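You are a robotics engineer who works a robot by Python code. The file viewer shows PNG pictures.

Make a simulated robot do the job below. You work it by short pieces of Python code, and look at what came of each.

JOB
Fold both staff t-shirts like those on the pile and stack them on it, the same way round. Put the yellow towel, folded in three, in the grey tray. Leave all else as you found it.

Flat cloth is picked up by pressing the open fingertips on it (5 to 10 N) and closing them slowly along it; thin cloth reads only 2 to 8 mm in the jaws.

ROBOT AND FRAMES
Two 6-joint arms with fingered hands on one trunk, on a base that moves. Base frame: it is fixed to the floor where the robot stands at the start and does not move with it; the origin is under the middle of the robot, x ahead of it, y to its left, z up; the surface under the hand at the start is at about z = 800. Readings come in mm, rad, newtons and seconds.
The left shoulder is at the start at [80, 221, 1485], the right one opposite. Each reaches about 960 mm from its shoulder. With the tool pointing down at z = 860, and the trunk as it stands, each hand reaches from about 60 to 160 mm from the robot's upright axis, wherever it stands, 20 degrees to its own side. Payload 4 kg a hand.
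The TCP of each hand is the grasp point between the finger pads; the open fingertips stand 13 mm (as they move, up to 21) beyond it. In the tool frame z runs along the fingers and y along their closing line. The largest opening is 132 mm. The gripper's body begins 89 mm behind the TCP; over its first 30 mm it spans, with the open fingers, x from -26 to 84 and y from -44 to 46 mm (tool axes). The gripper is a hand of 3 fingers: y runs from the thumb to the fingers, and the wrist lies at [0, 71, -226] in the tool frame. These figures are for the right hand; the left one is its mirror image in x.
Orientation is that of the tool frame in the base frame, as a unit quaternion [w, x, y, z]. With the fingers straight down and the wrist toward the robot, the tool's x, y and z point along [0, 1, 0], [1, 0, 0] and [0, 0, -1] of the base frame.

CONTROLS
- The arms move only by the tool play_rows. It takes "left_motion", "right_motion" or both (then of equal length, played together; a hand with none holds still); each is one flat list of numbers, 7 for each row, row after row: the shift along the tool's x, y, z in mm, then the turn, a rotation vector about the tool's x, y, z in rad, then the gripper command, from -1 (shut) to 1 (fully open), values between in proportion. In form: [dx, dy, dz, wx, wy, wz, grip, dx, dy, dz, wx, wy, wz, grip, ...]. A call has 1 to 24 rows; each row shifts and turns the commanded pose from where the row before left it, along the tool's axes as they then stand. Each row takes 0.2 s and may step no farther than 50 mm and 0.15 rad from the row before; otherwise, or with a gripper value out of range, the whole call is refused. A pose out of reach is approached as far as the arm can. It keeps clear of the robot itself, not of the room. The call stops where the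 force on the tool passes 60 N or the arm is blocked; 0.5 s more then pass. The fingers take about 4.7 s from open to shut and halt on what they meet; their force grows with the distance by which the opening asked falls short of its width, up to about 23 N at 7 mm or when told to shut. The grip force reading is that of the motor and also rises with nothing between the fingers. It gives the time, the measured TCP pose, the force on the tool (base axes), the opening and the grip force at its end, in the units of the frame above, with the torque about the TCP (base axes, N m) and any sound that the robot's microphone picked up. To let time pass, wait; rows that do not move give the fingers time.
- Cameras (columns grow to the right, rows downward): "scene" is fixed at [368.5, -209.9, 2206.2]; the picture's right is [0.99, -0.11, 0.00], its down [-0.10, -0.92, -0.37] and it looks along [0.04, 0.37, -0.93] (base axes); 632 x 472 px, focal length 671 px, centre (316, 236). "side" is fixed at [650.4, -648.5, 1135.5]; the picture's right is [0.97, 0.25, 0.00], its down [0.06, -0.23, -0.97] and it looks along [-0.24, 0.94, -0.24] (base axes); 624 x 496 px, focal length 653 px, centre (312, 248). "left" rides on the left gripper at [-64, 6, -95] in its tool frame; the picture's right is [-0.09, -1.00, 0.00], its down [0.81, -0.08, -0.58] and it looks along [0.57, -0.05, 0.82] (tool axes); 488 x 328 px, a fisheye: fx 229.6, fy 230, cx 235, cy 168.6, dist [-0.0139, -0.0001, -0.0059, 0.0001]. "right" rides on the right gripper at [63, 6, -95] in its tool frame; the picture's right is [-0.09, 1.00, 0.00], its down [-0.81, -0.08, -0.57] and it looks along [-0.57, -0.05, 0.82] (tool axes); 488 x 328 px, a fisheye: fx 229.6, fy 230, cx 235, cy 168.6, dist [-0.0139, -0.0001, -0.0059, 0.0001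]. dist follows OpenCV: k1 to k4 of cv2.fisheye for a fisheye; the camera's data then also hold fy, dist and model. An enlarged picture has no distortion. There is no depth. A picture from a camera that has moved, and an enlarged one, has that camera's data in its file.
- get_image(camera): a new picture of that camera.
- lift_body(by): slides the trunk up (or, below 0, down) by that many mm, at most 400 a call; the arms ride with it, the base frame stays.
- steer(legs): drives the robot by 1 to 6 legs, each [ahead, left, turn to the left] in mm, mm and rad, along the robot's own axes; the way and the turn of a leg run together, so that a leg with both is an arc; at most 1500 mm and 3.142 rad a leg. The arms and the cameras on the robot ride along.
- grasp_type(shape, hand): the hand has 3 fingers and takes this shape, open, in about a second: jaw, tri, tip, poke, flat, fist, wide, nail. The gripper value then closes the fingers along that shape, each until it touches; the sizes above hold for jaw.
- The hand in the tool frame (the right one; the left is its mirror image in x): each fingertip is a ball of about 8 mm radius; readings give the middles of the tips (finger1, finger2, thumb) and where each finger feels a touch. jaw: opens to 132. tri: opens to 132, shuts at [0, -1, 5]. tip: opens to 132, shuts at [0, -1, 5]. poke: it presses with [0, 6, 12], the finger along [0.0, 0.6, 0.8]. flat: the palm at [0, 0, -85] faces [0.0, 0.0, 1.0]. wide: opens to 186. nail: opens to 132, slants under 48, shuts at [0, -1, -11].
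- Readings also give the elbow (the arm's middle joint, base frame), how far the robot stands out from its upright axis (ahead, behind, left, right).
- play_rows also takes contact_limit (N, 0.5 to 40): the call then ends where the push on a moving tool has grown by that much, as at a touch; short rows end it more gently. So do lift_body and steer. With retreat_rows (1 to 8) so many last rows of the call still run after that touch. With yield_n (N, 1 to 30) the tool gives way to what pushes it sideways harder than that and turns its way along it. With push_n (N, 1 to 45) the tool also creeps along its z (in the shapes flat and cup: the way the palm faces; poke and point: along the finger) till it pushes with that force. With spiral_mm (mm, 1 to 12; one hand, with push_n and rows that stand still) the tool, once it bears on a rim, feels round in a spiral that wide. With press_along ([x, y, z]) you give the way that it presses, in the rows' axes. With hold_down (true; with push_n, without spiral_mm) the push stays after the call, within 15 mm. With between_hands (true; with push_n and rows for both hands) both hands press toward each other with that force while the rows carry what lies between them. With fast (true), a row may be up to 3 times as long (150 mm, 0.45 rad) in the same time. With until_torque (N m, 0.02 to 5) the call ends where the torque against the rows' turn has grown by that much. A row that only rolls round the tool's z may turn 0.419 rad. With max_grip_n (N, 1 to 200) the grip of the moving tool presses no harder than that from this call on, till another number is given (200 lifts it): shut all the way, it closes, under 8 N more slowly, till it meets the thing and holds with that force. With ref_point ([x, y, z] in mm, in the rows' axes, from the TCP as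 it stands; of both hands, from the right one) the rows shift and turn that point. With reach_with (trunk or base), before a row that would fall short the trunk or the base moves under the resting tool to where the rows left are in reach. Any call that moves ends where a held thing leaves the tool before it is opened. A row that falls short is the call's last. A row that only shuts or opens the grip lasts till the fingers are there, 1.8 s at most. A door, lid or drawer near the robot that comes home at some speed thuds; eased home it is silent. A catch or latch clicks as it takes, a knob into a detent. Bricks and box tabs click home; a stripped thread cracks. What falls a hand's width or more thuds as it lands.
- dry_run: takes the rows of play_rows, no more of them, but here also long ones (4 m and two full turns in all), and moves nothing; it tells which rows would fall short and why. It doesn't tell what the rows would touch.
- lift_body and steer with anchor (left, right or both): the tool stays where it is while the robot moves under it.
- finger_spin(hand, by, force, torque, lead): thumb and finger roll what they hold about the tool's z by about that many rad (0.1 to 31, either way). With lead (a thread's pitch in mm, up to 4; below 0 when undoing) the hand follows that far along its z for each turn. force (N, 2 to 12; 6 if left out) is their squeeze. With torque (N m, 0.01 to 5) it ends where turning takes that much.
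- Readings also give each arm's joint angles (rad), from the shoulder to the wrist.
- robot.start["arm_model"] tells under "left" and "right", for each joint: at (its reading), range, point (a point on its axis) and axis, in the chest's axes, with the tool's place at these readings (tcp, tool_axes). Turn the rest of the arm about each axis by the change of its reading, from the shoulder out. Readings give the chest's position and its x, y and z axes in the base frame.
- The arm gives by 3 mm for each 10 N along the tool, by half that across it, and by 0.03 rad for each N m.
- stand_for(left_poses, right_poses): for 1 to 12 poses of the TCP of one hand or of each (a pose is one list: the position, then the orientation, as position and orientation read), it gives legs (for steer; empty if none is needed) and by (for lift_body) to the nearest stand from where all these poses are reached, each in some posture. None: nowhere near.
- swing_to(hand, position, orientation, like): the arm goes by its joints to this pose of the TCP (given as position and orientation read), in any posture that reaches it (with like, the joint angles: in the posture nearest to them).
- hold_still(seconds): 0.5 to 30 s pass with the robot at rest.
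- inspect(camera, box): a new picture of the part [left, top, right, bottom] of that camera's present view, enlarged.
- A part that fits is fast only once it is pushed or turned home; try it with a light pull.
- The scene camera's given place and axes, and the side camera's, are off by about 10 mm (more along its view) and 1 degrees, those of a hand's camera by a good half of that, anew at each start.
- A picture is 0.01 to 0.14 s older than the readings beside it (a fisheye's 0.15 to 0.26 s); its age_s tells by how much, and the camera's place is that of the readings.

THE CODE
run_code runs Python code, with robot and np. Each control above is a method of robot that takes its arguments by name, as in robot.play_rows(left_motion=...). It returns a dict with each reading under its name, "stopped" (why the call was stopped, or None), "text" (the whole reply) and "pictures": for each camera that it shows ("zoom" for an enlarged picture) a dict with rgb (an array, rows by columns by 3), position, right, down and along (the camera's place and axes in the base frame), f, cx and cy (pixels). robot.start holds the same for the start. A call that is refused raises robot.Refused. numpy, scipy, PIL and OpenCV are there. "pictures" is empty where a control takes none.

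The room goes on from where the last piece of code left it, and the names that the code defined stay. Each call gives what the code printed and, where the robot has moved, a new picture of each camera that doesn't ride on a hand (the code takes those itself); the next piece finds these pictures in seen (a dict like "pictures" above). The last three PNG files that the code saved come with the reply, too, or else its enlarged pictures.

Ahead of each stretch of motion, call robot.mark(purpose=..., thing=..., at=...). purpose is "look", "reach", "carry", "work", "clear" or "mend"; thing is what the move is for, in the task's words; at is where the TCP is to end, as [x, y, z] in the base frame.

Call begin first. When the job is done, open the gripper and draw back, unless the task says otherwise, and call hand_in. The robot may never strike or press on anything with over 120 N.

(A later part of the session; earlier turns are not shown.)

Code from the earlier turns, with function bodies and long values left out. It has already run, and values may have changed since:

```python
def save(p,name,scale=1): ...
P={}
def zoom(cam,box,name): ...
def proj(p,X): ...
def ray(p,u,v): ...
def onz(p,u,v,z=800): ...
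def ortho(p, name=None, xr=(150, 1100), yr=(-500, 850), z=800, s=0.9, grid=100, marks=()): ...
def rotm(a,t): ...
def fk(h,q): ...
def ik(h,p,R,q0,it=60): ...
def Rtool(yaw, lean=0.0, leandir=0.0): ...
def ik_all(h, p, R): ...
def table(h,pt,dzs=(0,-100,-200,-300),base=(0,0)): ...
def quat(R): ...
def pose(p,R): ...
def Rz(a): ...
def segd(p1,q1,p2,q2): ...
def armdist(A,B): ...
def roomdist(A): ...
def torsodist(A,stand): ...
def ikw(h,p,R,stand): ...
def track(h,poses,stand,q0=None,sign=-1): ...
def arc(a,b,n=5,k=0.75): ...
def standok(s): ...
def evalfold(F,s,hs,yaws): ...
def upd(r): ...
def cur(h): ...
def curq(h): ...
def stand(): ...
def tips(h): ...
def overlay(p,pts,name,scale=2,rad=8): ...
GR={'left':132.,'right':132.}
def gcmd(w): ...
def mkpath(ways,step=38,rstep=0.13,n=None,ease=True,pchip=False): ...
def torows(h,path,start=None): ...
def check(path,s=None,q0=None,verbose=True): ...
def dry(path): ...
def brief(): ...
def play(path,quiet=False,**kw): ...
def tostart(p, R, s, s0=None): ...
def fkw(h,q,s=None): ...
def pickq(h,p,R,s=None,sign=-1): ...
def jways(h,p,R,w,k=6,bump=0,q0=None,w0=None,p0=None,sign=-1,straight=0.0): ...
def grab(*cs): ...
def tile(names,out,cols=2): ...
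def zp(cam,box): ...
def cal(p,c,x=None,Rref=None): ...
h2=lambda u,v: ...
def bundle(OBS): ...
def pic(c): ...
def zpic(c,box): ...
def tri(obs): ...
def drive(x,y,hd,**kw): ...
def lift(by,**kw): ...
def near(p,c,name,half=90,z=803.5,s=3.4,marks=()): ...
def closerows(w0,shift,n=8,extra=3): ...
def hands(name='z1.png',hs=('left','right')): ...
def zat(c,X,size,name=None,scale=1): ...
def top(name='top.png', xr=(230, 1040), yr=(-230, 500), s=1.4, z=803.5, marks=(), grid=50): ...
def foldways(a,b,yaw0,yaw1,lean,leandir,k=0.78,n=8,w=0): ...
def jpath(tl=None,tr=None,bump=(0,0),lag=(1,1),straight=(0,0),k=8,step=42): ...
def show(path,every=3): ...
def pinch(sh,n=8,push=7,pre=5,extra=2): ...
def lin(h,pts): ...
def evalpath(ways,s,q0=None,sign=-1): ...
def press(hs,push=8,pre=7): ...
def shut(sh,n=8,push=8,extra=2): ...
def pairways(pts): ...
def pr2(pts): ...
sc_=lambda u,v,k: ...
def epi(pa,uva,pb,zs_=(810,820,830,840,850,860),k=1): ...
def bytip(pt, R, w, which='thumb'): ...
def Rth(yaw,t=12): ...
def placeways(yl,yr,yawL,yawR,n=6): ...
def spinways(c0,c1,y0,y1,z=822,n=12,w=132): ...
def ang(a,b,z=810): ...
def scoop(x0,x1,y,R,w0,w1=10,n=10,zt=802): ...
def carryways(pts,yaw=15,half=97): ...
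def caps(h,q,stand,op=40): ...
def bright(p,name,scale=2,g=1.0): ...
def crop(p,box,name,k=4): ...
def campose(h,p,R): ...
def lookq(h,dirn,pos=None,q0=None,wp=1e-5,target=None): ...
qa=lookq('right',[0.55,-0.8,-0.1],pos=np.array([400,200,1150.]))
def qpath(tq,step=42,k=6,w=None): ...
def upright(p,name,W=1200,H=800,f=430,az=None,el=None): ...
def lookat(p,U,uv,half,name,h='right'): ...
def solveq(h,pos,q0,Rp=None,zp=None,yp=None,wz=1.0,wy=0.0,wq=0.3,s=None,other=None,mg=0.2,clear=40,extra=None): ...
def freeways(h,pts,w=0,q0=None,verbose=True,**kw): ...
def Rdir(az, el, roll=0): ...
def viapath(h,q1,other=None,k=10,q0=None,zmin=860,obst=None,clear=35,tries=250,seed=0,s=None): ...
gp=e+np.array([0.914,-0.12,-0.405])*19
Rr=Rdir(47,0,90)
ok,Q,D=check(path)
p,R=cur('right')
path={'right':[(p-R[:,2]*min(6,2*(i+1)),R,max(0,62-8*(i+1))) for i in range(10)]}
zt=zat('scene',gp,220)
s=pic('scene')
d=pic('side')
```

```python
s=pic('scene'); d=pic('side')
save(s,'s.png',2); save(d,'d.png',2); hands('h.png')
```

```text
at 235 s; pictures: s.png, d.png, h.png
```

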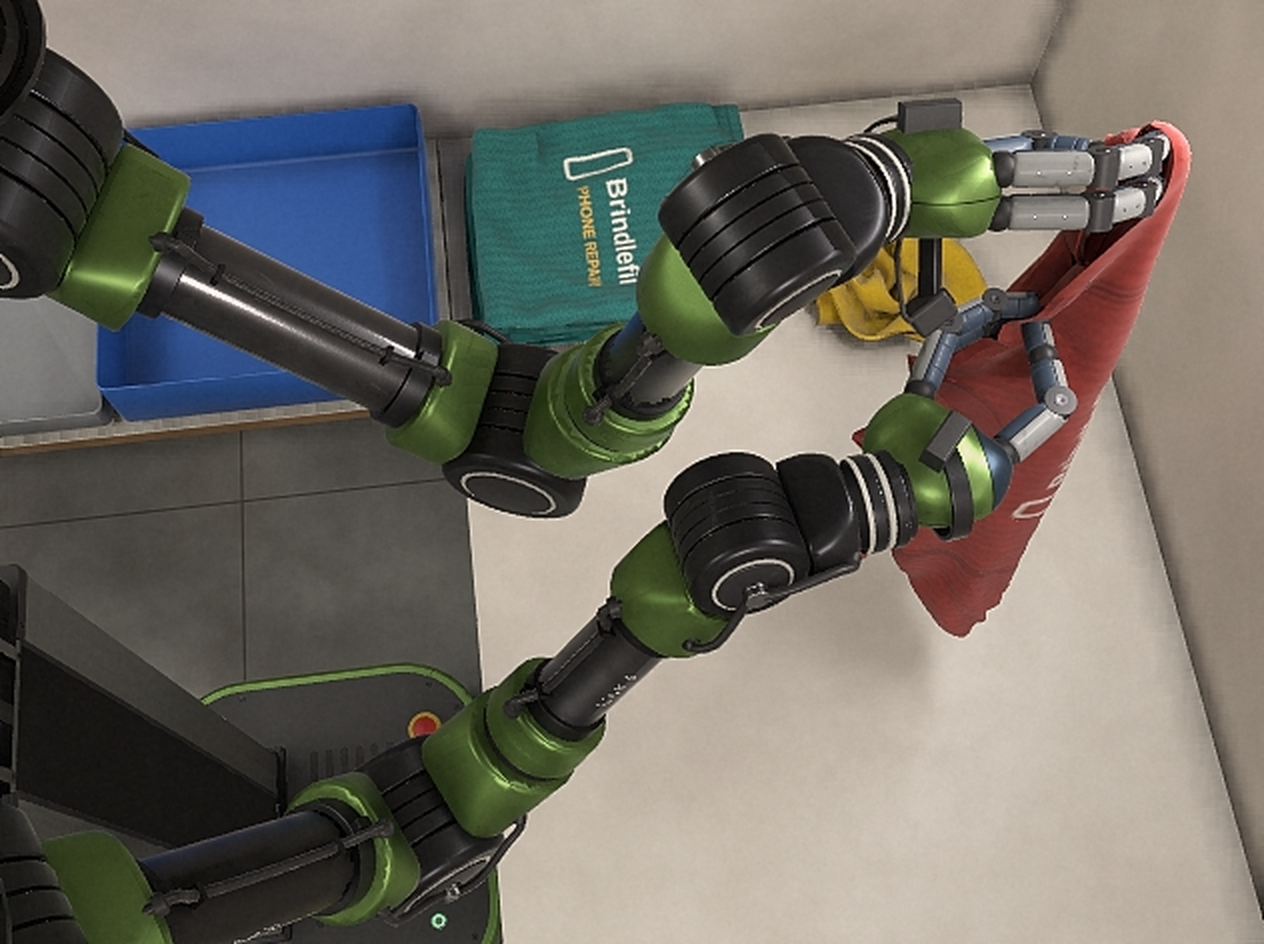

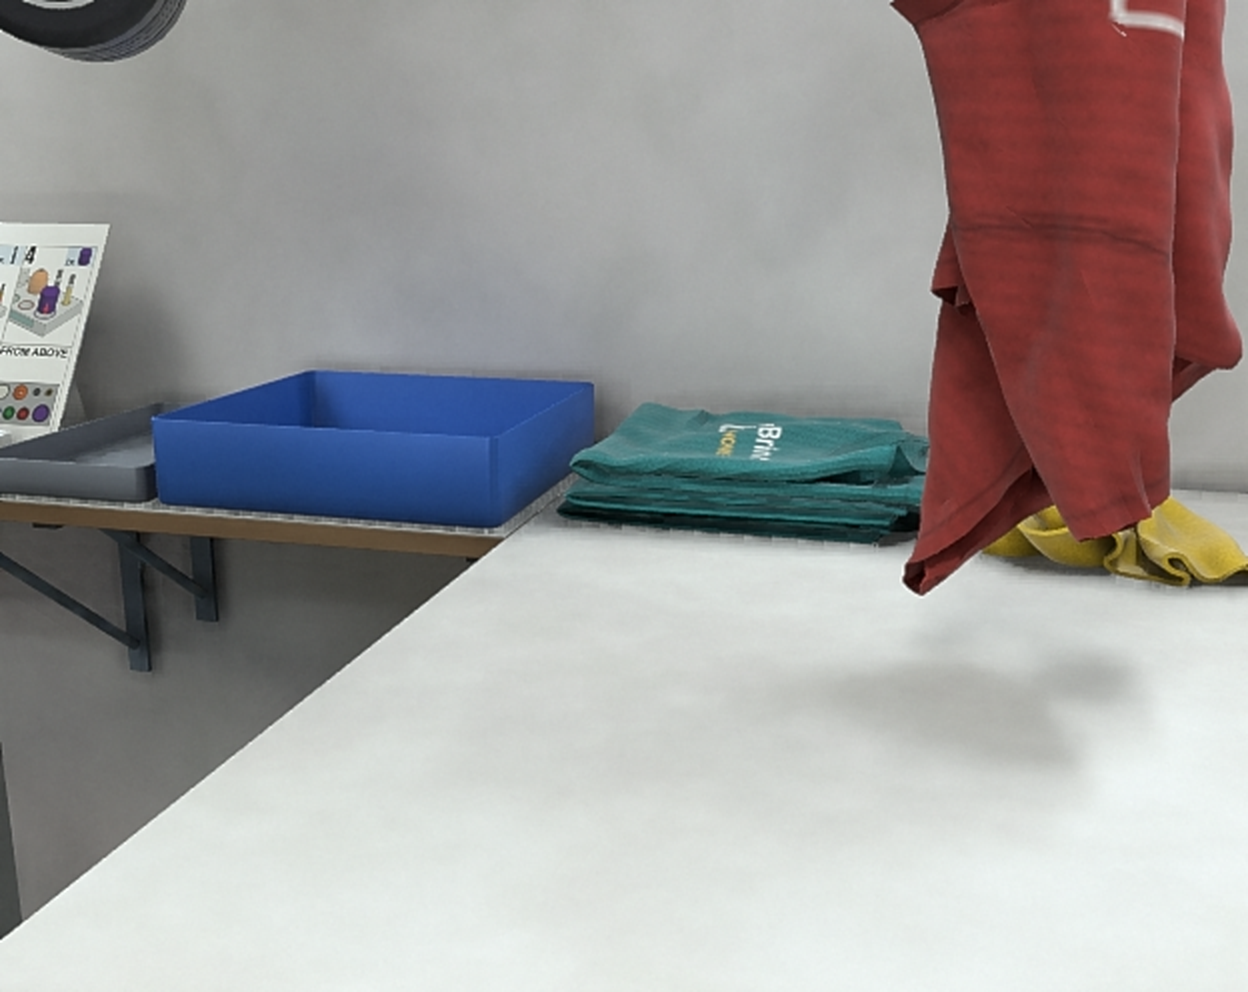

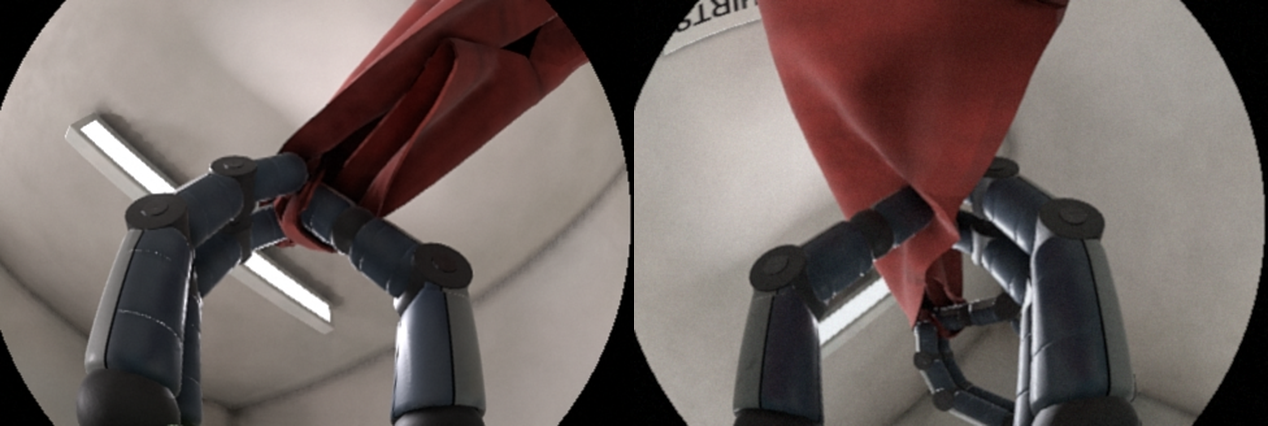

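```python
for h in ('left','right'): print(h,np.round(curq(h),2)); print(np.round(cur(h)[1],2))
am=robot.start['arm_model']
print([j['range'] for j in am['left']['joints']] if 'joints' in am['left'] else am['left'])
```

```text
left [-0.37  0.85  2.   -0.84 -1.84 -0.76]
[[ 0.03  0.02  1.  ]
 [ 0.66 -0.75  0.  ]
 [ 0.75  0.66 -0.04]]
right [-0.45  0.44  1.98 -0.44 -0.89 -1.28]
[[ 0.   -0.73  0.68]
 [ 0.    0.68  0.73]
 [-1.    0.    0.  ]]
{'at': [-0.00017, 0.64071, 0.0, 0.98646, 0.0, -1.82352, 0.0], 'range': [[-1.8675, 1.8675], [-1.15192, 2.16421], [0.0, 0.0], [0.03491, 2.56563], [-2.86234, 2.86234], [-2.00713, 2.00713], [-3.00197, 3.00197]], 'point': [[74.4, 219.3, 104.2], [74.8, 219.4, 0.6], [142.3, 219.5, -89.3], [330.3, 219.6, -276.4], [441.9, 219.7, -307.7], [674.0, 219.6, -293.8], [660.6, 219.7, -362.5]], 'axis': [[-0.0035, -0.0009, 1.0], [-0.0002, -1.0, -0.0009], [0.0, 0.0, 0.0], [-0.0002, -1.0, -0.0009], [-0.9982, 0.0002, -0.06], [-0.0002, -1.0, -0.0009], [0.1916, -0.0009, 0.9815]], 'slides': [False, False, False, False, False, False, False], 'tcp': [721.4, 219.8, -525.4], 'tool_axes': [[0.0002, 1.0, 0.0009], [0.875, -0.0006, 0.4841], [0.4841, 0.0007, -0.875]]}
at 235 s; pictures: none, as the robot has not moved
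```

```python
s=stand()
for p,R in [((650,110,1560),Rdir(35,0,90)),((650,90,1560),Rdir(30,0,90)),((660,60,1560),Rdir(25,0,90)),((660,60,1560),Rdir(25,-20,90))]:
    print('R',p,[(np.round(q,2),round(m,2)) for q,m in ikw('right',p,R,s)])
for p,R in [((500,160,1230),Rdir(-15,0,90)),((620,100,1216),Rdir(-15,0,90)),((620,100,1216),Rdir(0,0,90)),((620,100,1216),Rdir(15,0,90)),((620,100,1216),Rdir(0,-20,90)),((620,100,1216),Rdir(-15,-20,90))]:
    print('L',p,[(np.round(q,2),round(m,2)) for q,m in ikw('left',p,R,s)])
```

```text
R (650, 110, 1560) [(array([-0.48,  0.58,  2.12,  2.52,  1.21,  1.82]), np.float64(0.34)), (array([-0.48,  0.58,  2.12, -0.62, -1.21, -1.32]), np.float64(0.45))]
R (650, 90, 1560) [(array([-0.49,  0.57,  2.13,  2.42,  1.24,  1.85]), np.float64(0.43)), (array([-0.49,  0.57,  2.13, -0.72, -1.24, -1.29]), np.float64(0.43))]
R (660, 60, 1560) [(array([-0.46,  0.57,  2.13,  2.36,  1.25,  1.87]), np.float64(0.44)), (array([-0.46,  0.57,  2.13, -0.78, -1.25, -1.27]), np.float64(0.44))]
R (660, 60, 1560) [(array([-0.46,  0.78,  2.06,  2.41,  1.62,  1.54]), np.float64(0.39)), (array([-0.46,  0.78,  2.06, -0.73, -1.62, -1.6 ]), np.float64(0.39))]
L (500, 160, 1230) [(array([ 0.01, -0.35,  2.14, -1.71,  0.99, -2.88]), np.float64(0.12)), (array([ 0.01, -0.35,  2.14,  1.43, -0.99,  0.26]), np.float64(0.43))]
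L (620, 100, 1216) [(array([-0.16, -0.02,  1.79, -1.76,  0.83, -2.86]), np.float64(0.14)), (array([-0.16, -0.02,  1.79,  1.38, -0.83,  0.28]), np.float64(0.77))]
L (620, 100, 1216) [(array([-0.33, -0.06,  1.83, -2.04,  0.43, -2.63]), np.float64(0.38)), (array([-0.33, -0.06,  1.83,  1.1 , -0.43,  0.51]), np.float64(0.74))]
L (620, 100, 1216) [(array([-0.49, -0.02,  1.79, -0.22, -0.21,  1.79]), np.float64(0.78))]
L (620, 100, 1216) [(array([-0.31,  0.02,  1.98, -2.56,  0.81, -1.88]), np.float64(0.3)), (array([-0.31,  0.02,  1.98,  0.58, -0.81,  1.26]), np.float64(0.59))]
L (620, 100, 1216) [(array([-0.16,  0.05,  1.94, -2.19,  1.07, -2.22]), np.float64(0.63)), (array([-0.16,  0.05,  1.94,  0.96, -1.07,  0.92]), np.float64(0.63))]
at 235 s; pictures: none, as the robot has not moved
```

```python
pL,RL=cur('left'); pR,RR=cur('right')
Rr=Rdir(30,0,90); pr=[655,90,1560]
w1={'left':[([722,188,1600],RL,10),([735,182,1590],RL,45)],'right':[([664,125,1515],Rdir(38,0,90),0),(pr,Rr,0)]}
p1=mkpath(w1,n=8); ok,Q,D=check(p1)
q0=Q['left'][-1]; qR=Q['right'][-1]
q1=pickq('left',[500,165,1225],Rdir(-15,0,90))
pts=[([690,215,1595],RL,65),([620,262,1560],Rdir(-3,-3,-35),70)]
qa=min(ikw('left',pts[-1][0],pts[-1][1],s),key=lambda a:np.abs(a[0]-q0).max())[0]
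for t in (0.25,0.5,0.75,1.0):
    q=qa+(q1-qa)*t; q[0]+=0.12*np.sin(np.pi*t); p,R=fkw('left',q); pts.append((p,R,70-10*t)); print(np.round(p),np.round(R[:,2],2))
w2={'left':w1['left']+pts,'right':w1['right']+[(pr,Rr,0)]*len(pts)}
# build 2nd path from the predicted state
import copy
def mkfrom(start,ways,**kw):
    global cur
    oc=cur; g=dict(GR)
    try:
        cur=lambda h:(np.array(start[h][0],float),start[h][1]) if h in start else oc(h)
        for h in start: GR[h]=start[h][2]
        return mkpath(ways,**kw)
    finally:
        cur=oc; GR.update(g)
p2=mkfrom({'left':p1['left'][-1]},{'left':pts})
full={'left':p1['left']+p2['left'],'right':p1['right']+[p1['right'][-1]]*len(p2['left'])}
check(full); print(len(full['left']))
```

```text
left rows 8 margin 0.18 jump 0.04 bad [] q [-0.33  0.87  1.85 -0.79 -1.76 -0.68]
right rows 8 margin 0.45 jump 0.06 bad [] q [-0.48  0.58  2.12 -0.71 -1.23 -1.29]
clear arm/room/torso [ -5. 259. 214.] at [5 7 7]
Traceback (most recent call last):
  File "code104", line 8, in <module>
    qa=min(ikw('left',pts[-1][0],pts[-1][1],s),key=lambda a:np.abs(a[0]-q0).max())[0]
       ~~~^^^^^^^^^^^^^^^^^^^^^^^^^^^^^^^^^^^^^^^^^^^^^^^^^^^^^^^^^^^^^^^^^^^^^^^^
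ValueError: min() iterable argument is empty
at 235 s; pictures: none, as the robot has not moved
```

```python
def mkfrom(start,ways,**kw):
    global cur
    oc=cur; g=dict(GR)
    try:
        cur=lambda h:(np.array(start[h][0],float),start[h][1]) if h in start else oc(h)
        for h in start: GR[h]=start[h][2]
        return mkpath(ways,**kw)
    finally:
        cur=oc; GR.update(g)
def cat(*ps):
    out={}; hs=set().union(*[set(p) for p in ps])
    for h in hs:
        last=cur(h)+(GR[h],); v=[]
        for p in ps:
            n=len(next(iter(p.values()))); v+=p[h] if h in p else [last]*n; last=v[-1]
        out[h]=v
    return out
def endof(p): return {h:v[-1] for h,v in p.items()}
p1=mkpath({'left':[([720,198,1592],Rdir(0,0,-43),18),([735,212,1578],Rdir(0,2,-36),48)]},n=8); ok,Q,D=check(p1)
q0=Q['left'][-1]
q1=pickq('left',[500,165,1225],Rdir(-15,0,90))
qa=solveq('left',np.array([690,250,1585.]),q0,zp=np.array([1,0,0.1]),wz=0.5); qb=solveq('left',np.array([620,290,1540.]),qa,zp=np.array([1,0,0.1]),wz=0.5)
pts=[fkw('left',qa)+(62,),fkw('left',qb)+(66,)]
for t in (0.25,0.5,0.75,1.0):
    q=qb+(q1-qb)*t; q[0]+=0.15*np.sin(np.pi*t); p,R=fkw('left',q); pts.append((p,R,66-6*t))
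for p,R,w in pts: print(np.round(p),np.round(R[:,2],2),np.round(R[:,1],2))
rw=[(pR+(np.array(pr)-pR)*t,Rdir(47-17*t,0,90),0) for t in (0.02,0.2,0.6,0.9,1,1)]
p2=mkfrom(endof(p1),{'left':pts,'right':rw})
full=cat(p1,p2); check(full); print(len(full['left']))
```

```text
left rows 8 margin 0.18 jump 0.04 bad [] q [-0.25  0.81  1.92 -0.6  -1.76 -0.48]
clear arm/room/torso [ 30. 261. 215.] at [0 7 0]
[ 690.  250. 1585.] [1.   0.05 0.08] [-0.04 -0.59  0.81]
[ 620.  290. 1540.] [0.99 0.07 0.08] [-0.02 -0.65  0.76]
[ 641.  273. 1438.] [ 0.99 -0.16  0.07] [-0.12 -0.37  0.92]
[ 616.  239. 1351.] [ 0.95 -0.28  0.11] [-0.07  0.16  0.99]
[ 565.  195. 1288.] [ 0.95 -0.29  0.13] [0.13 0.72 0.68]
[ 500.  165. 1226.] [ 0.97 -0.26  0.  ] [0.26 0.97 0.  ]
left rows 32 margin 0.17 jump 0.18 bad [] q [ 0.03 -0.35  2.12  1.44 -1.01  0.24]
right rows 32 margin 0.45 jump 0.05 bad [] q [-0.48  0.58  2.12 -0.71 -1.23 -1.29]
clear arm/room/torso [ 35. 261.  83.] at [ 0  7 31]
32
at 235 s; pictures: none, as the robot has not moved
```

```python
qb=solveq('left',np.array([610,310,1530.]),qa,zp=np.array([1,0.1,0.1]),wz=0.5)
pts=[fkw('left',qa)+(62,),fkw('left',qb)+(66,)]
q=qb
for t,pos in ((0.25,[580,310,1440]),(0.5,[550,280,1350]),(0.75,[520,225,1280])):
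    q=solveq('left',np.array(pos,float),qb+(q1-qb)*t,wq=1.0); p,R=fkw('left',q); pts.append((p,R,66-6*t)); print(np.round(q,2))
pts.append((np.array([500,165,1225.]),Rdir(-15,0,90),60))
for p,R,w in pts: print(np.round(p),np.round(R[:,2],2),np.round(R[:,1],2))
p2=mkfrom(endof(p1),{'left':pts,'right':rw})
full=cat(p1,p2); ok,Q,D=check(full); print(len(full['left']))
if ok and D.min()>25:
    robot.mark(purpose='clear',thing='red staff t-shirt',at=[735,212,1578]); play(p1,quiet=True)
    robot.mark(purpose='reach',thing='red staff t-shirt',at=[500,165,1225]); play(p2)
    hands('h.png')
```

```text
[-0.26  0.25  2.37 -0.74 -1.76  0.02]
[ 0.22 -0.15  2.37  0.56 -1.21 -0.29]
[ 0.14 -0.29  2.3   0.89 -1.18  0.05]
[ 690.  250. 1585.] [1.   0.05 0.08] [-0.04 -0.59  0.81]
[ 610.  310. 1530.] [0.98 0.15 0.08] [ 0.04 -0.64  0.77]
[ 580.  310. 1440.] [0.92 0.38 0.1 ] [ 0.03 -0.34  0.94]
[ 550.  280. 1350.] [ 0.94 -0.22  0.26] [-0.21  0.23  0.95]
[ 520.  225. 1280.] [ 0.97 -0.2   0.11] [0.08 0.73 0.68]
[ 500.  165. 1225.] [ 0.97 -0.26  0.  ] [0.26 0.97 0.  ]
left rows 35 margin 0.11 jump 0.20 bad [] q [ 0.03 -0.36  2.12  1.44 -1.01  0.24]
right rows 35 margin 0.44 jump 0.05 bad [] q [-0.48  0.58  2.12 -0.71 -1.23 -1.29]
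clear arm/room/torso [ 35. 261.  82.] at [ 0  7 32]
35
left [499.0, 165.1, 1224.5] F [-0.8, -1.3, 1.2] w 60.7 gf 0.0 tipz [1229.3 1205.  1216.2]
right [654.6, 89.6, 1560.4] F [1.1, -1.5, -1.6] w 8.6 gf 23.0 tipz [1540.3 1564.5 1552. ]
t 245.0 stand [-2.3900e+01  6.1900e+01  8.0000e-03  1.5592e+03] stopped None
at 245 s; pictures: scene, side, h.png
```

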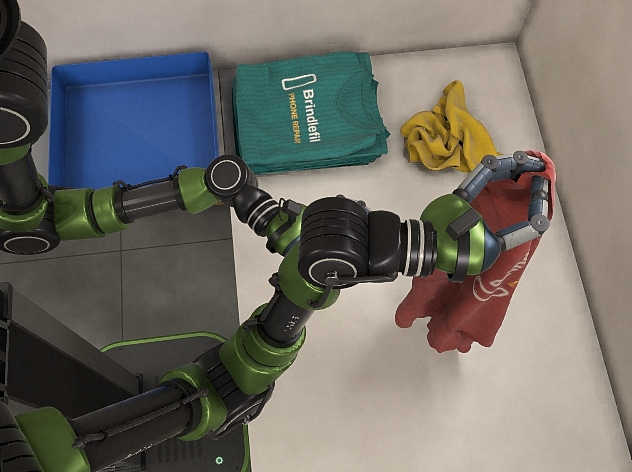

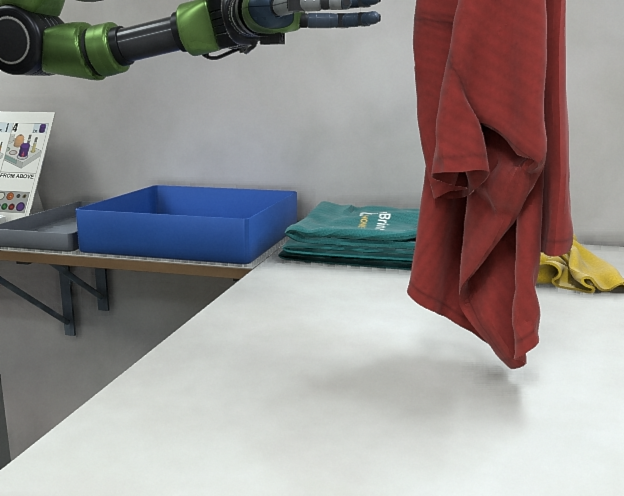

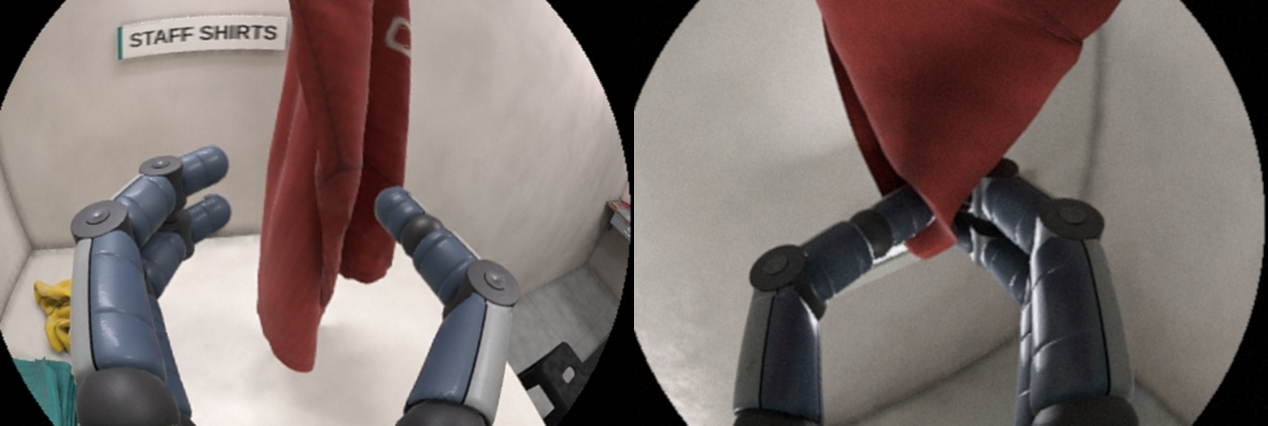

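```python
PL=pic('left'); UL=upright(PL,'ul.png',W=900,H=1100,f=900,az=-25,el=-25)
ZS=zpic('side',[380,0,620,240]); save(ZS,'zs.png',1.8)
ZC=zpic('scene',[380,130,600,370]); save(ZC,'zc.png',1.8)
print(np.round(PL['position']),ZS['rgb'].shape,ZC['rgb'].shape)
```

```text
[ 403.  195. 1286.] (496, 624, 3) (472, 632, 3)
at 245 s; pictures: ul.png, zs.png, zc.png
```

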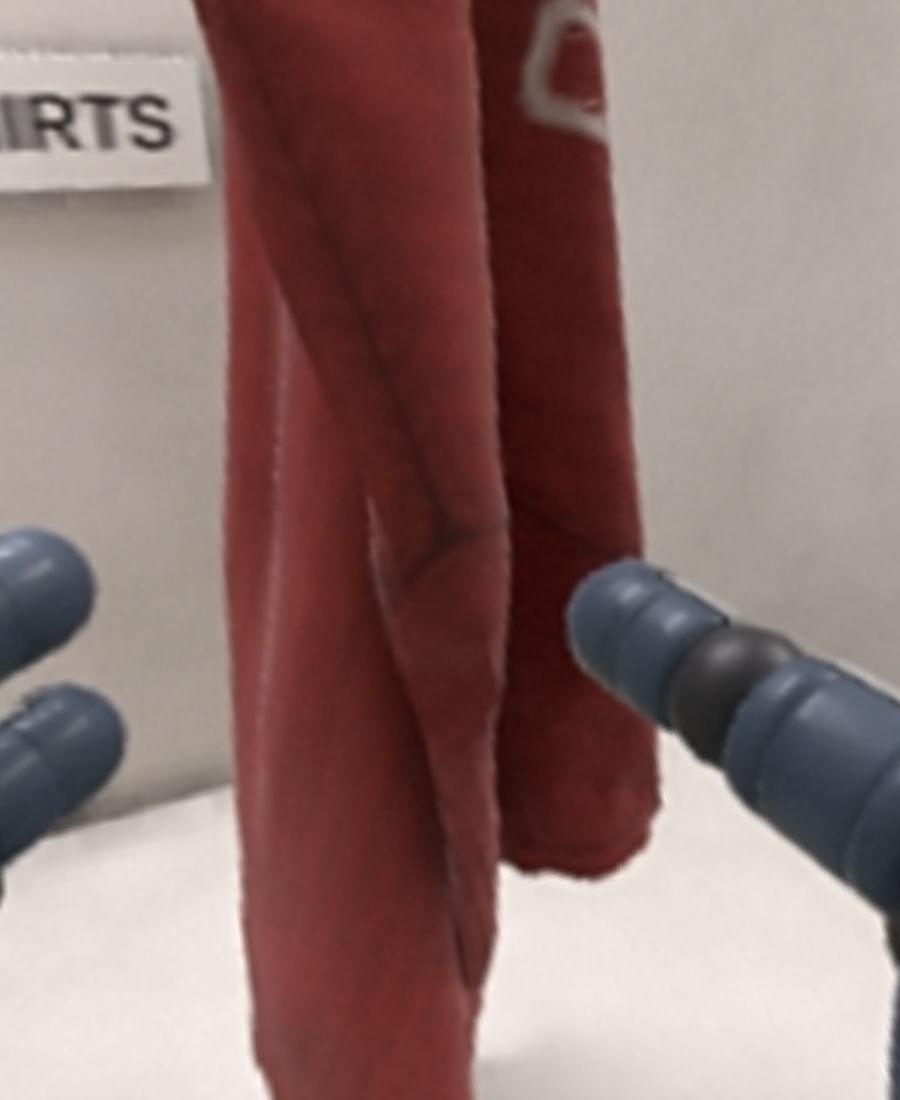

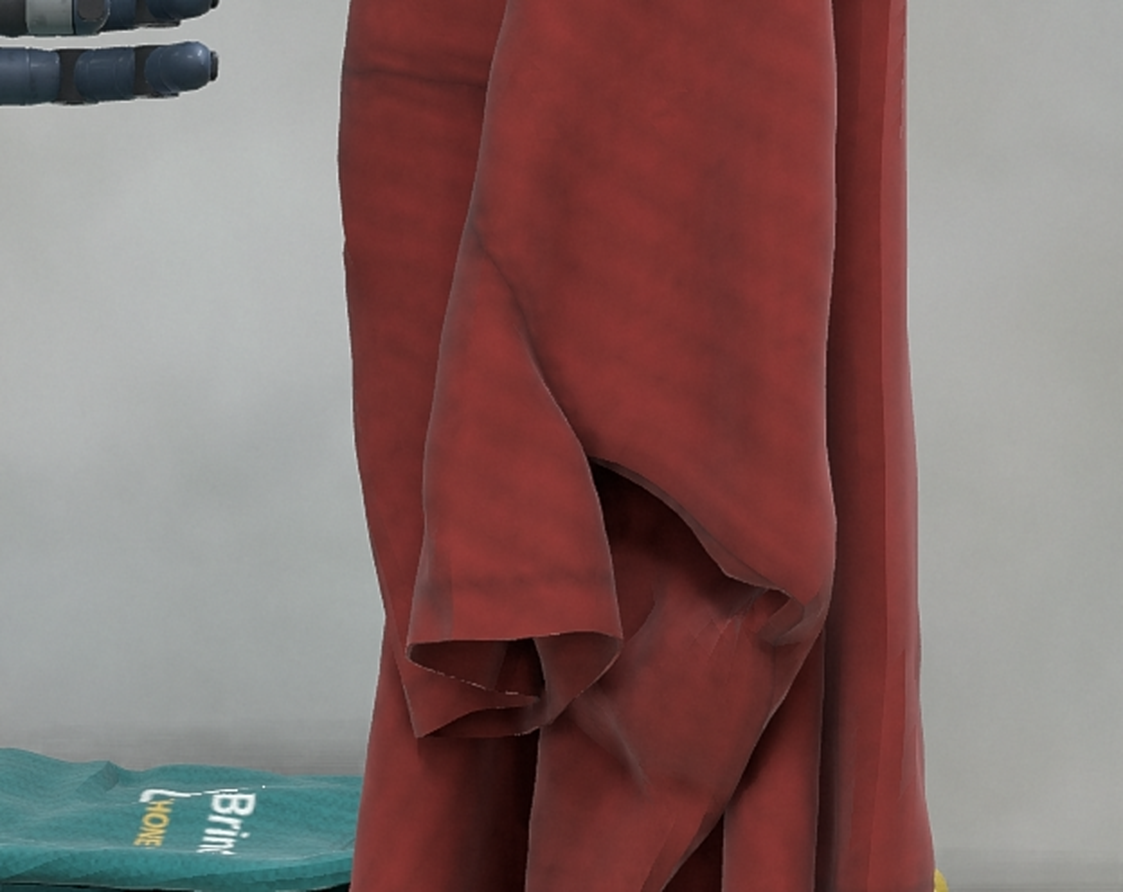

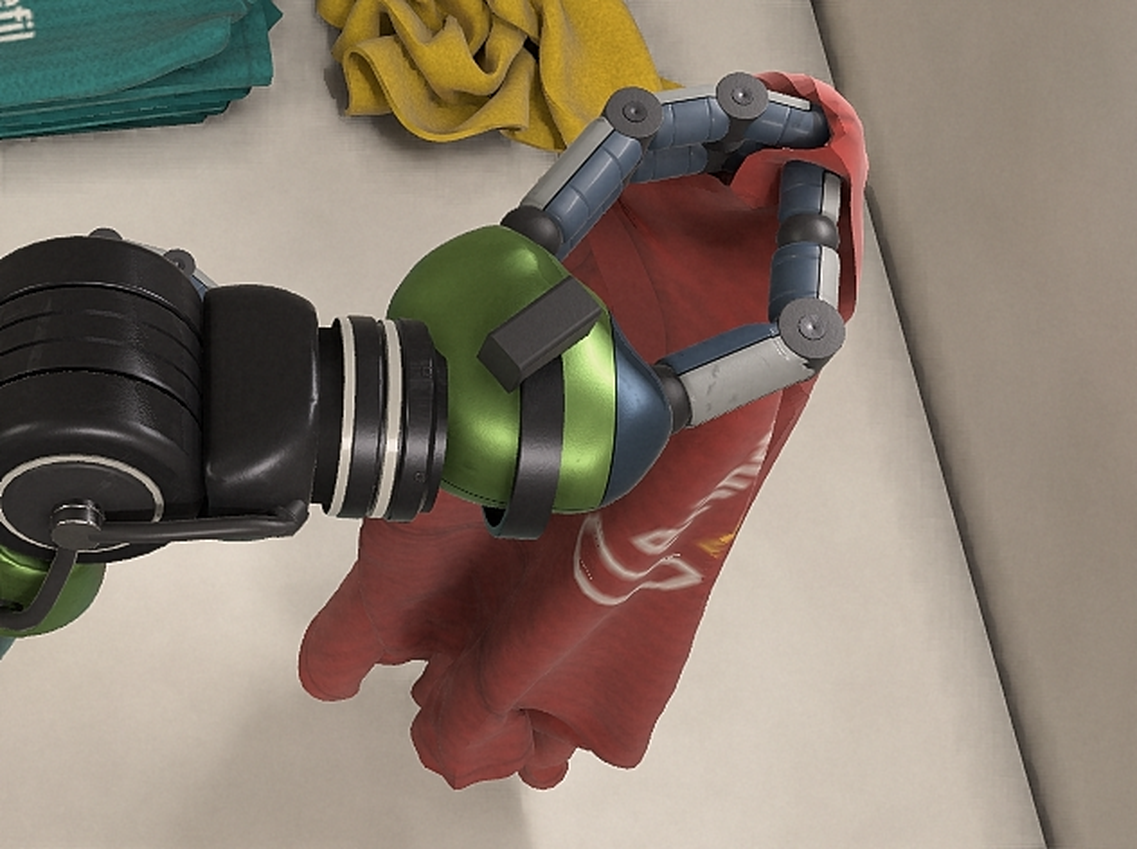

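```python
J=tri([(UL,(447,535)),(ZS,(345/1.8,62/1.8))]); print(J)
J=np.array(J[0] if isinstance(J,tuple) else J,float)
print(np.linalg.norm(J-cur('right')[0]))
# seam points higher up: intersect UL rays with the vertical plane of the side silhouette
def hit(p,uv,P0_,n):
    r=ray(p,*uv); r=np.array(r[1] if isinstance(r,tuple) else r); o=np.array(p['position']); return o+r*((P0_-o)@n)/(r@n)
o=np.array(ZS['position']); d=J-o; n=np.cross(d,[0,0,1.]); n/=np.linalg.norm(n)
for uv in [(447,535),(405,420),(365,325),(320,210),(260,60),(370,500),(330,410),(290,310),(497,500),(490,300),(228,400),(635,400)]:
    print(uv,np.round(hit(UL,uv,J,n)))
U2=upright(PL,'ul2.png',W=1200,H=1000,f=520,az=-25,el=-20)
PR=pic('right'); bright(PR,'r.png',2)
save(zpic('scene',[440,190,520,270]),'zc.png',1.6)
```

```text
(array([ 574.65618465,  115.57885143, 1204.21928866]), [1.9, 1.9])
365.9653172954028
(447, 535) [ 575.  115. 1202.]
(405, 420) [ 574.  125. 1231.]
(365, 325) [ 573.  134. 1252.]
(320, 210) [ 572.  142. 1273.]
(260, 60) [ 571.  151. 1297.]
(370, 500) [ 573.  134. 1215.]
(330, 410) [ 572.  142. 1236.]
(290, 310) [ 571.  149. 1256.]
(497, 500) [ 576.  102. 1208.]
(490, 300) [ 576.  105. 1254.]
(228, 400) [ 570.  163. 1241.]
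(635, 400) [ 580.   61. 1226.]
at 245 s; pictures: ul2.png, r.png, zc.png
```

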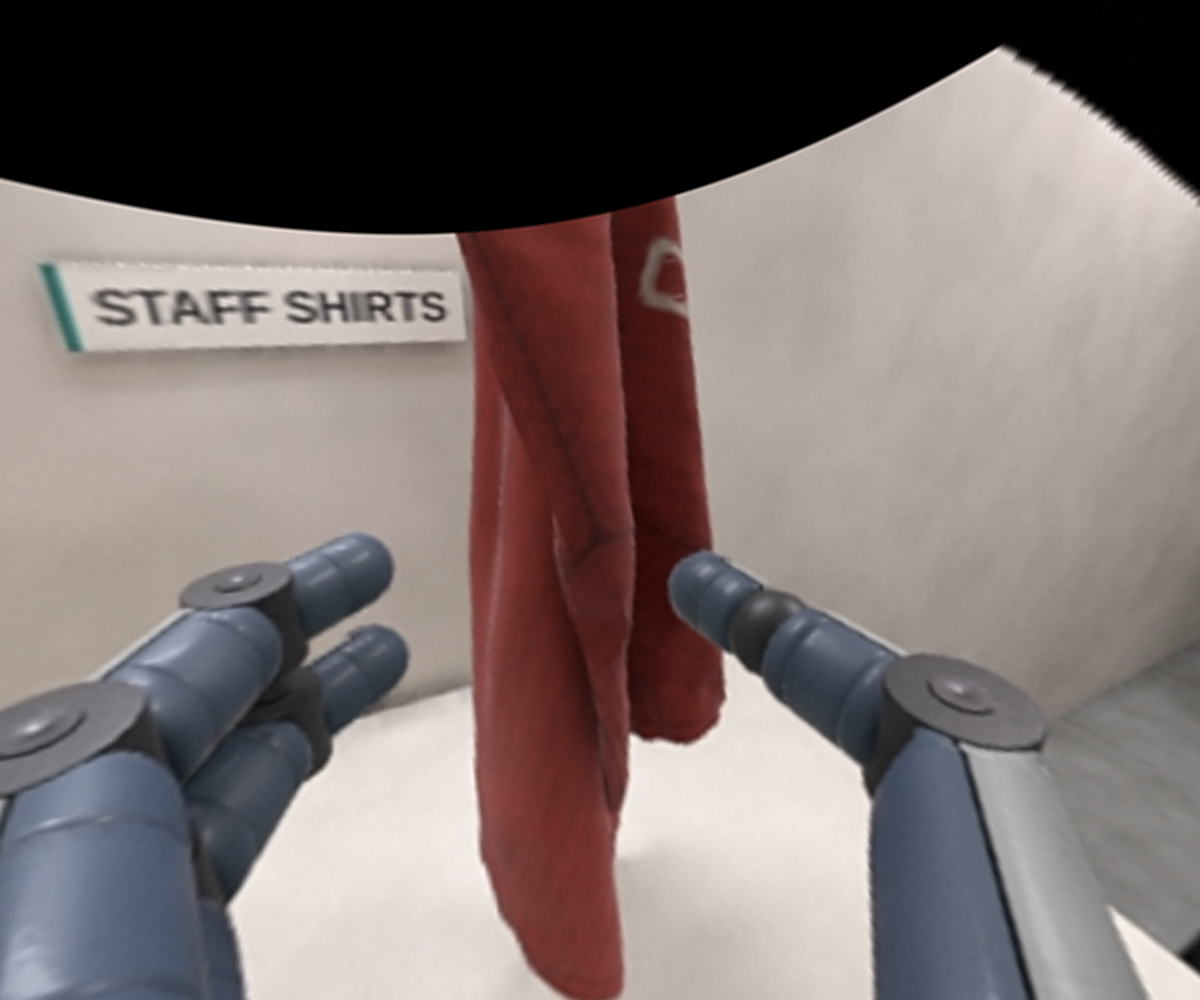

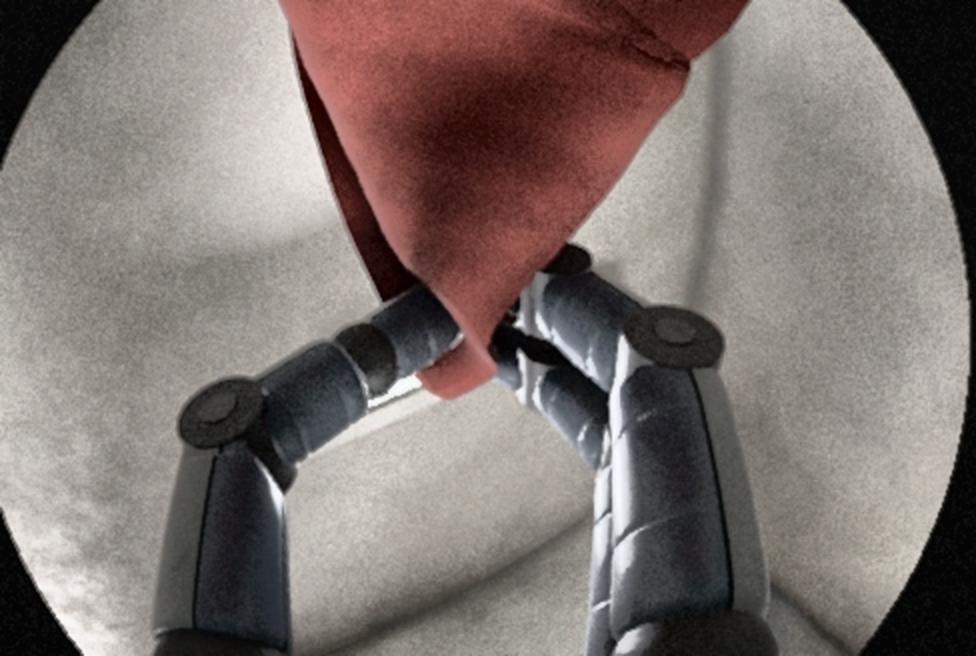

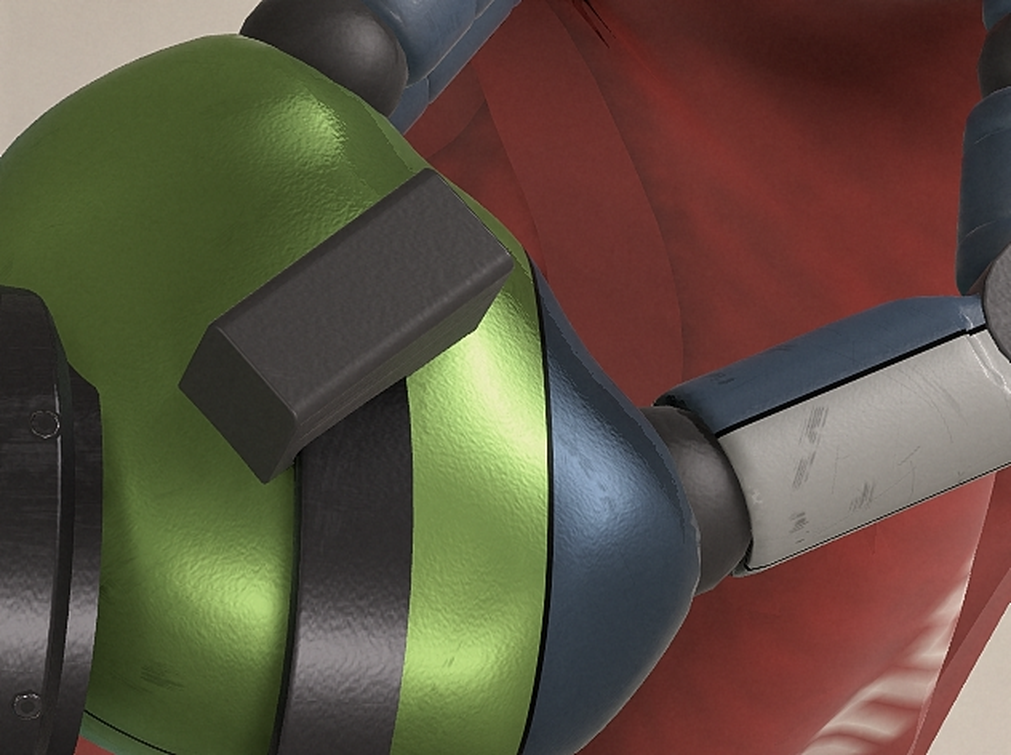

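```python
Rg=Rdir(-25,0,98); G=np.array([585,117,1240.])
p=mkpath({'left':[(G-Rg[:,2]*42,Rg,58)]},step=25); ok,Q,D=check(p)
robot.mark(purpose='reach',thing='red staff t-shirt',at=G.tolist()); play(p)
PL2=pic('left'); UL2=upright(PL2,'ul.png',W=1000,H=1000,f=650,az=-25,el=-25); print(np.round(PL2['position']))
```

```text
left rows 4 margin 0.46 jump 0.07 bad [] q [ 0.02 -0.16  1.97  1.56 -1.15  0.34]
clear arm/room/torso [170. 325.  90.] at [0 3 0]
left [546.2, 134.7, 1240.8] F [-1.2, -1.3, 0.5] w 59.1 gf 0.0 tipz [1240.6 1216.2 1237.8]
right [654.1, 89.7, 1560.6] F [1.1, -1.3, -1.3] w 8.6 gf 22.5 tipz [1540.5 1564.7 1552.2]
t 246.4 stand [-2.3900e+01  6.1900e+01  8.0000e-03  1.5592e+03] stopped None
[ 460.  188. 1301.]
at 246 s; pictures: scene, side, ul.png
```

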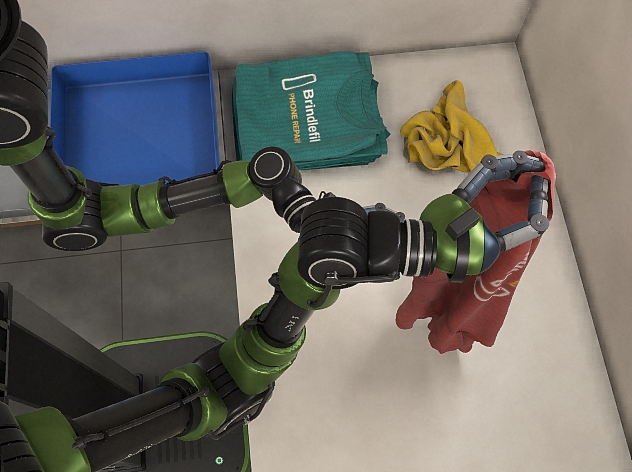

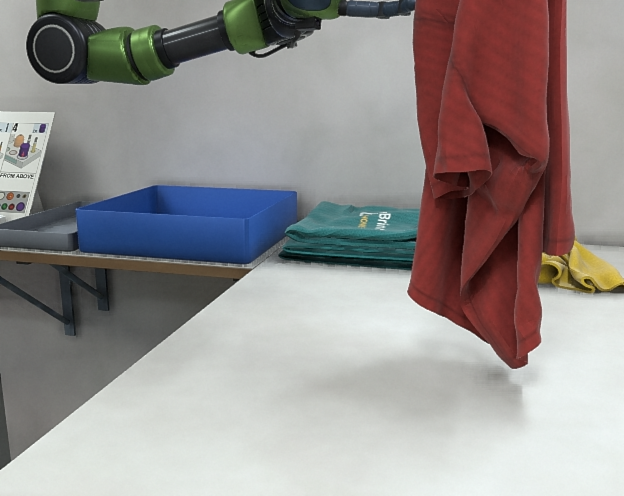

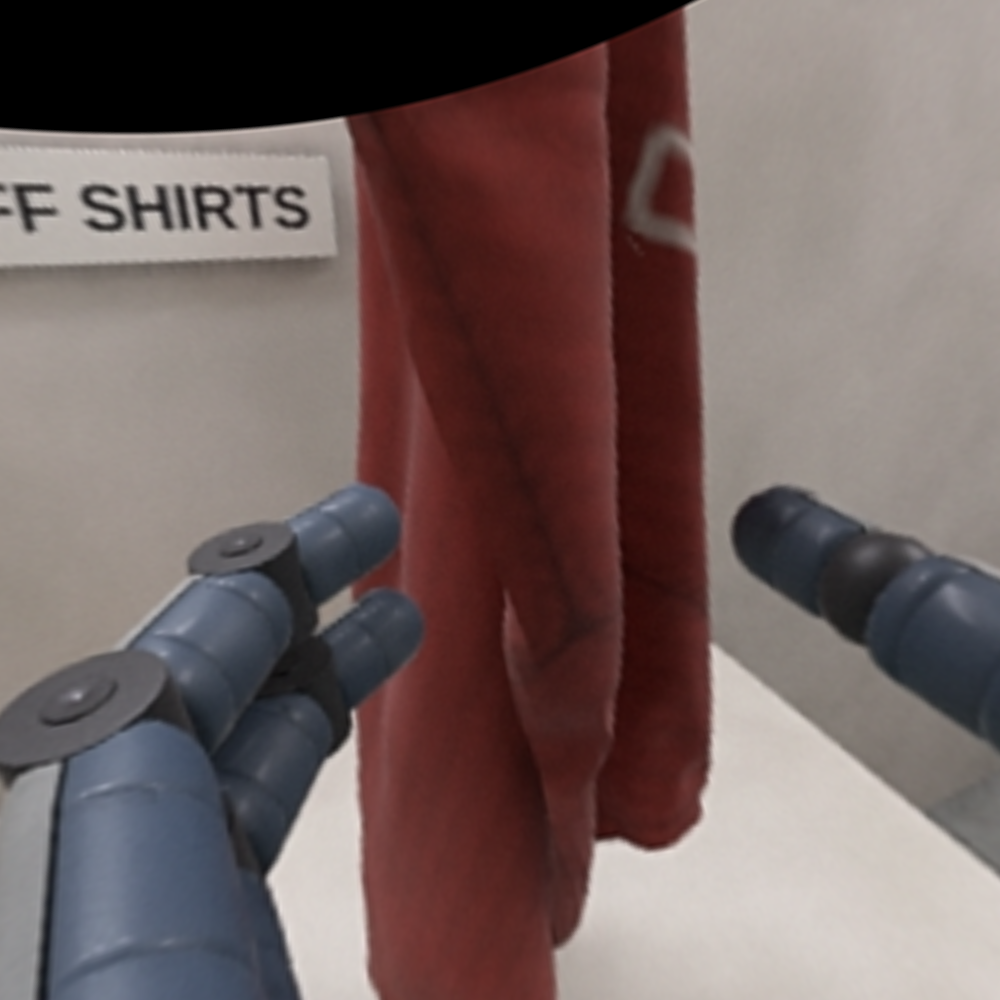

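```python
print(tri([(UL,(447,535)),(UL2,(577,628)),(ZS,(345/1.8,62/1.8))]))
print('cam only',tri([(UL,(447,535)),(UL2,(577,628))]))
def vert(obs):
    A=[];b=[]
    for p,uv in obs:
        r=ray(p,*uv); r=np.array(r[1] if isinstance(r,tuple) else r); n=np.array([-r[1],r[0]]); A.append(n); b.append(n@np.array(p['position'])[:2])
    return np.linalg.solve(np.array(A),np.array(b))
print('body left silhouette',vert([(UL,(228,400)),(UL2,(360,400))]))
print('highlight fold',vert([(UL,(278,420)),(UL2,(408,430))]))
print('flap right edge',vert([(UL,(493,380)),(UL2,(615,430))]))
print('far right',vert([(UL,(630,400)),(UL2,(703,430))]))
for uv in [(577,628),(530,505),(500,430),(455,330),(500,560),(460,475),(425,400),(615,430)]:
    print(uv,np.round(hit(UL2,uv,J,n)))
print(np.round(tips('left')))
for t in tips('left')+Rg[:,2]*42: print(np.round(t),np.round(proj(UL2,t)))
```

```text
(array([ 574.22423045,  114.7301575 , 1203.87556314]), [1.7, 1.5, 2.4])
cam only (array([ 572.73036475,  115.19517122, 1203.40226253]), [1.0, 1.0])
body left silhouette [599.86442597 156.90131333]
highlight fold [604.91057128 144.86694622]
flap right edge [584.81569906  98.80618902]
far right [641.97917188  17.26583985]
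(577, 628) [ 575.  113. 1202.]
(530, 505) [ 573.  128. 1240.]
(500, 430) [ 573.  135. 1259.]
(455, 330) [ 572.  145. 1279.]
(500, 560) [ 573.  135. 1229.]
(460, 475) [ 572.  145. 1251.]
(425, 400) [ 571.  151. 1267.]
(615, 430) [ 576.  105. 1253.]
[[ 568.  169. 1249.]
 [ 567.  165. 1224.]
 [ 533.   98. 1246.]]
[ 606.  151. 1249.] [384. 438.]
[ 605.  147. 1224.] [404. 526.]
[ 571.   81. 1246.] [710. 451.]
at 246 s; pictures: none, as the robot has not moved
```

```python
Rg=Rdir(-40,0,100); G=np.array([586,117,1240.])
p=mkpath({'left':[([557,141,1240],Rdir(-37,0,100),45),(G,Rg,42)]},step=14); ok,Q,D=check(p)
robot.mark(purpose='reach',thing='red staff t-shirt',at=G.tolist()); play(p)
PL3=pic('left'); UL3=upright(PL3,'ul.png',W=1000,H=1000,f=650,az=-40,el=-30); print(np.round(PL3['position']))
```

```text
left rows 6 margin 0.55 jump 0.14 bad [] q [ 0.07  0.07  1.72  1.66 -1.45  0.35]
clear arm/room/torso [187. 325. 139.] at [0 0 0]
left [587.0, 117.2, 1239.5] F [-0.7, -1.5, 0.3] w 42.5 gf 0.1 tipz [1237.9 1214.5 1236.4]
right [654.7, 90.1, 1559.9] F [1.4, -2.2, -1.1] w 8.6 gf 23.2 tipz [1539.8 1564.  1551.5]
t 248.2 stand [-2.3900e+01  6.1900e+01  8.0000e-03  1.5591e+03] stopped None
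[ 519.  193. 1300.]
at 248 s; pictures: scene, side, ul.png
```

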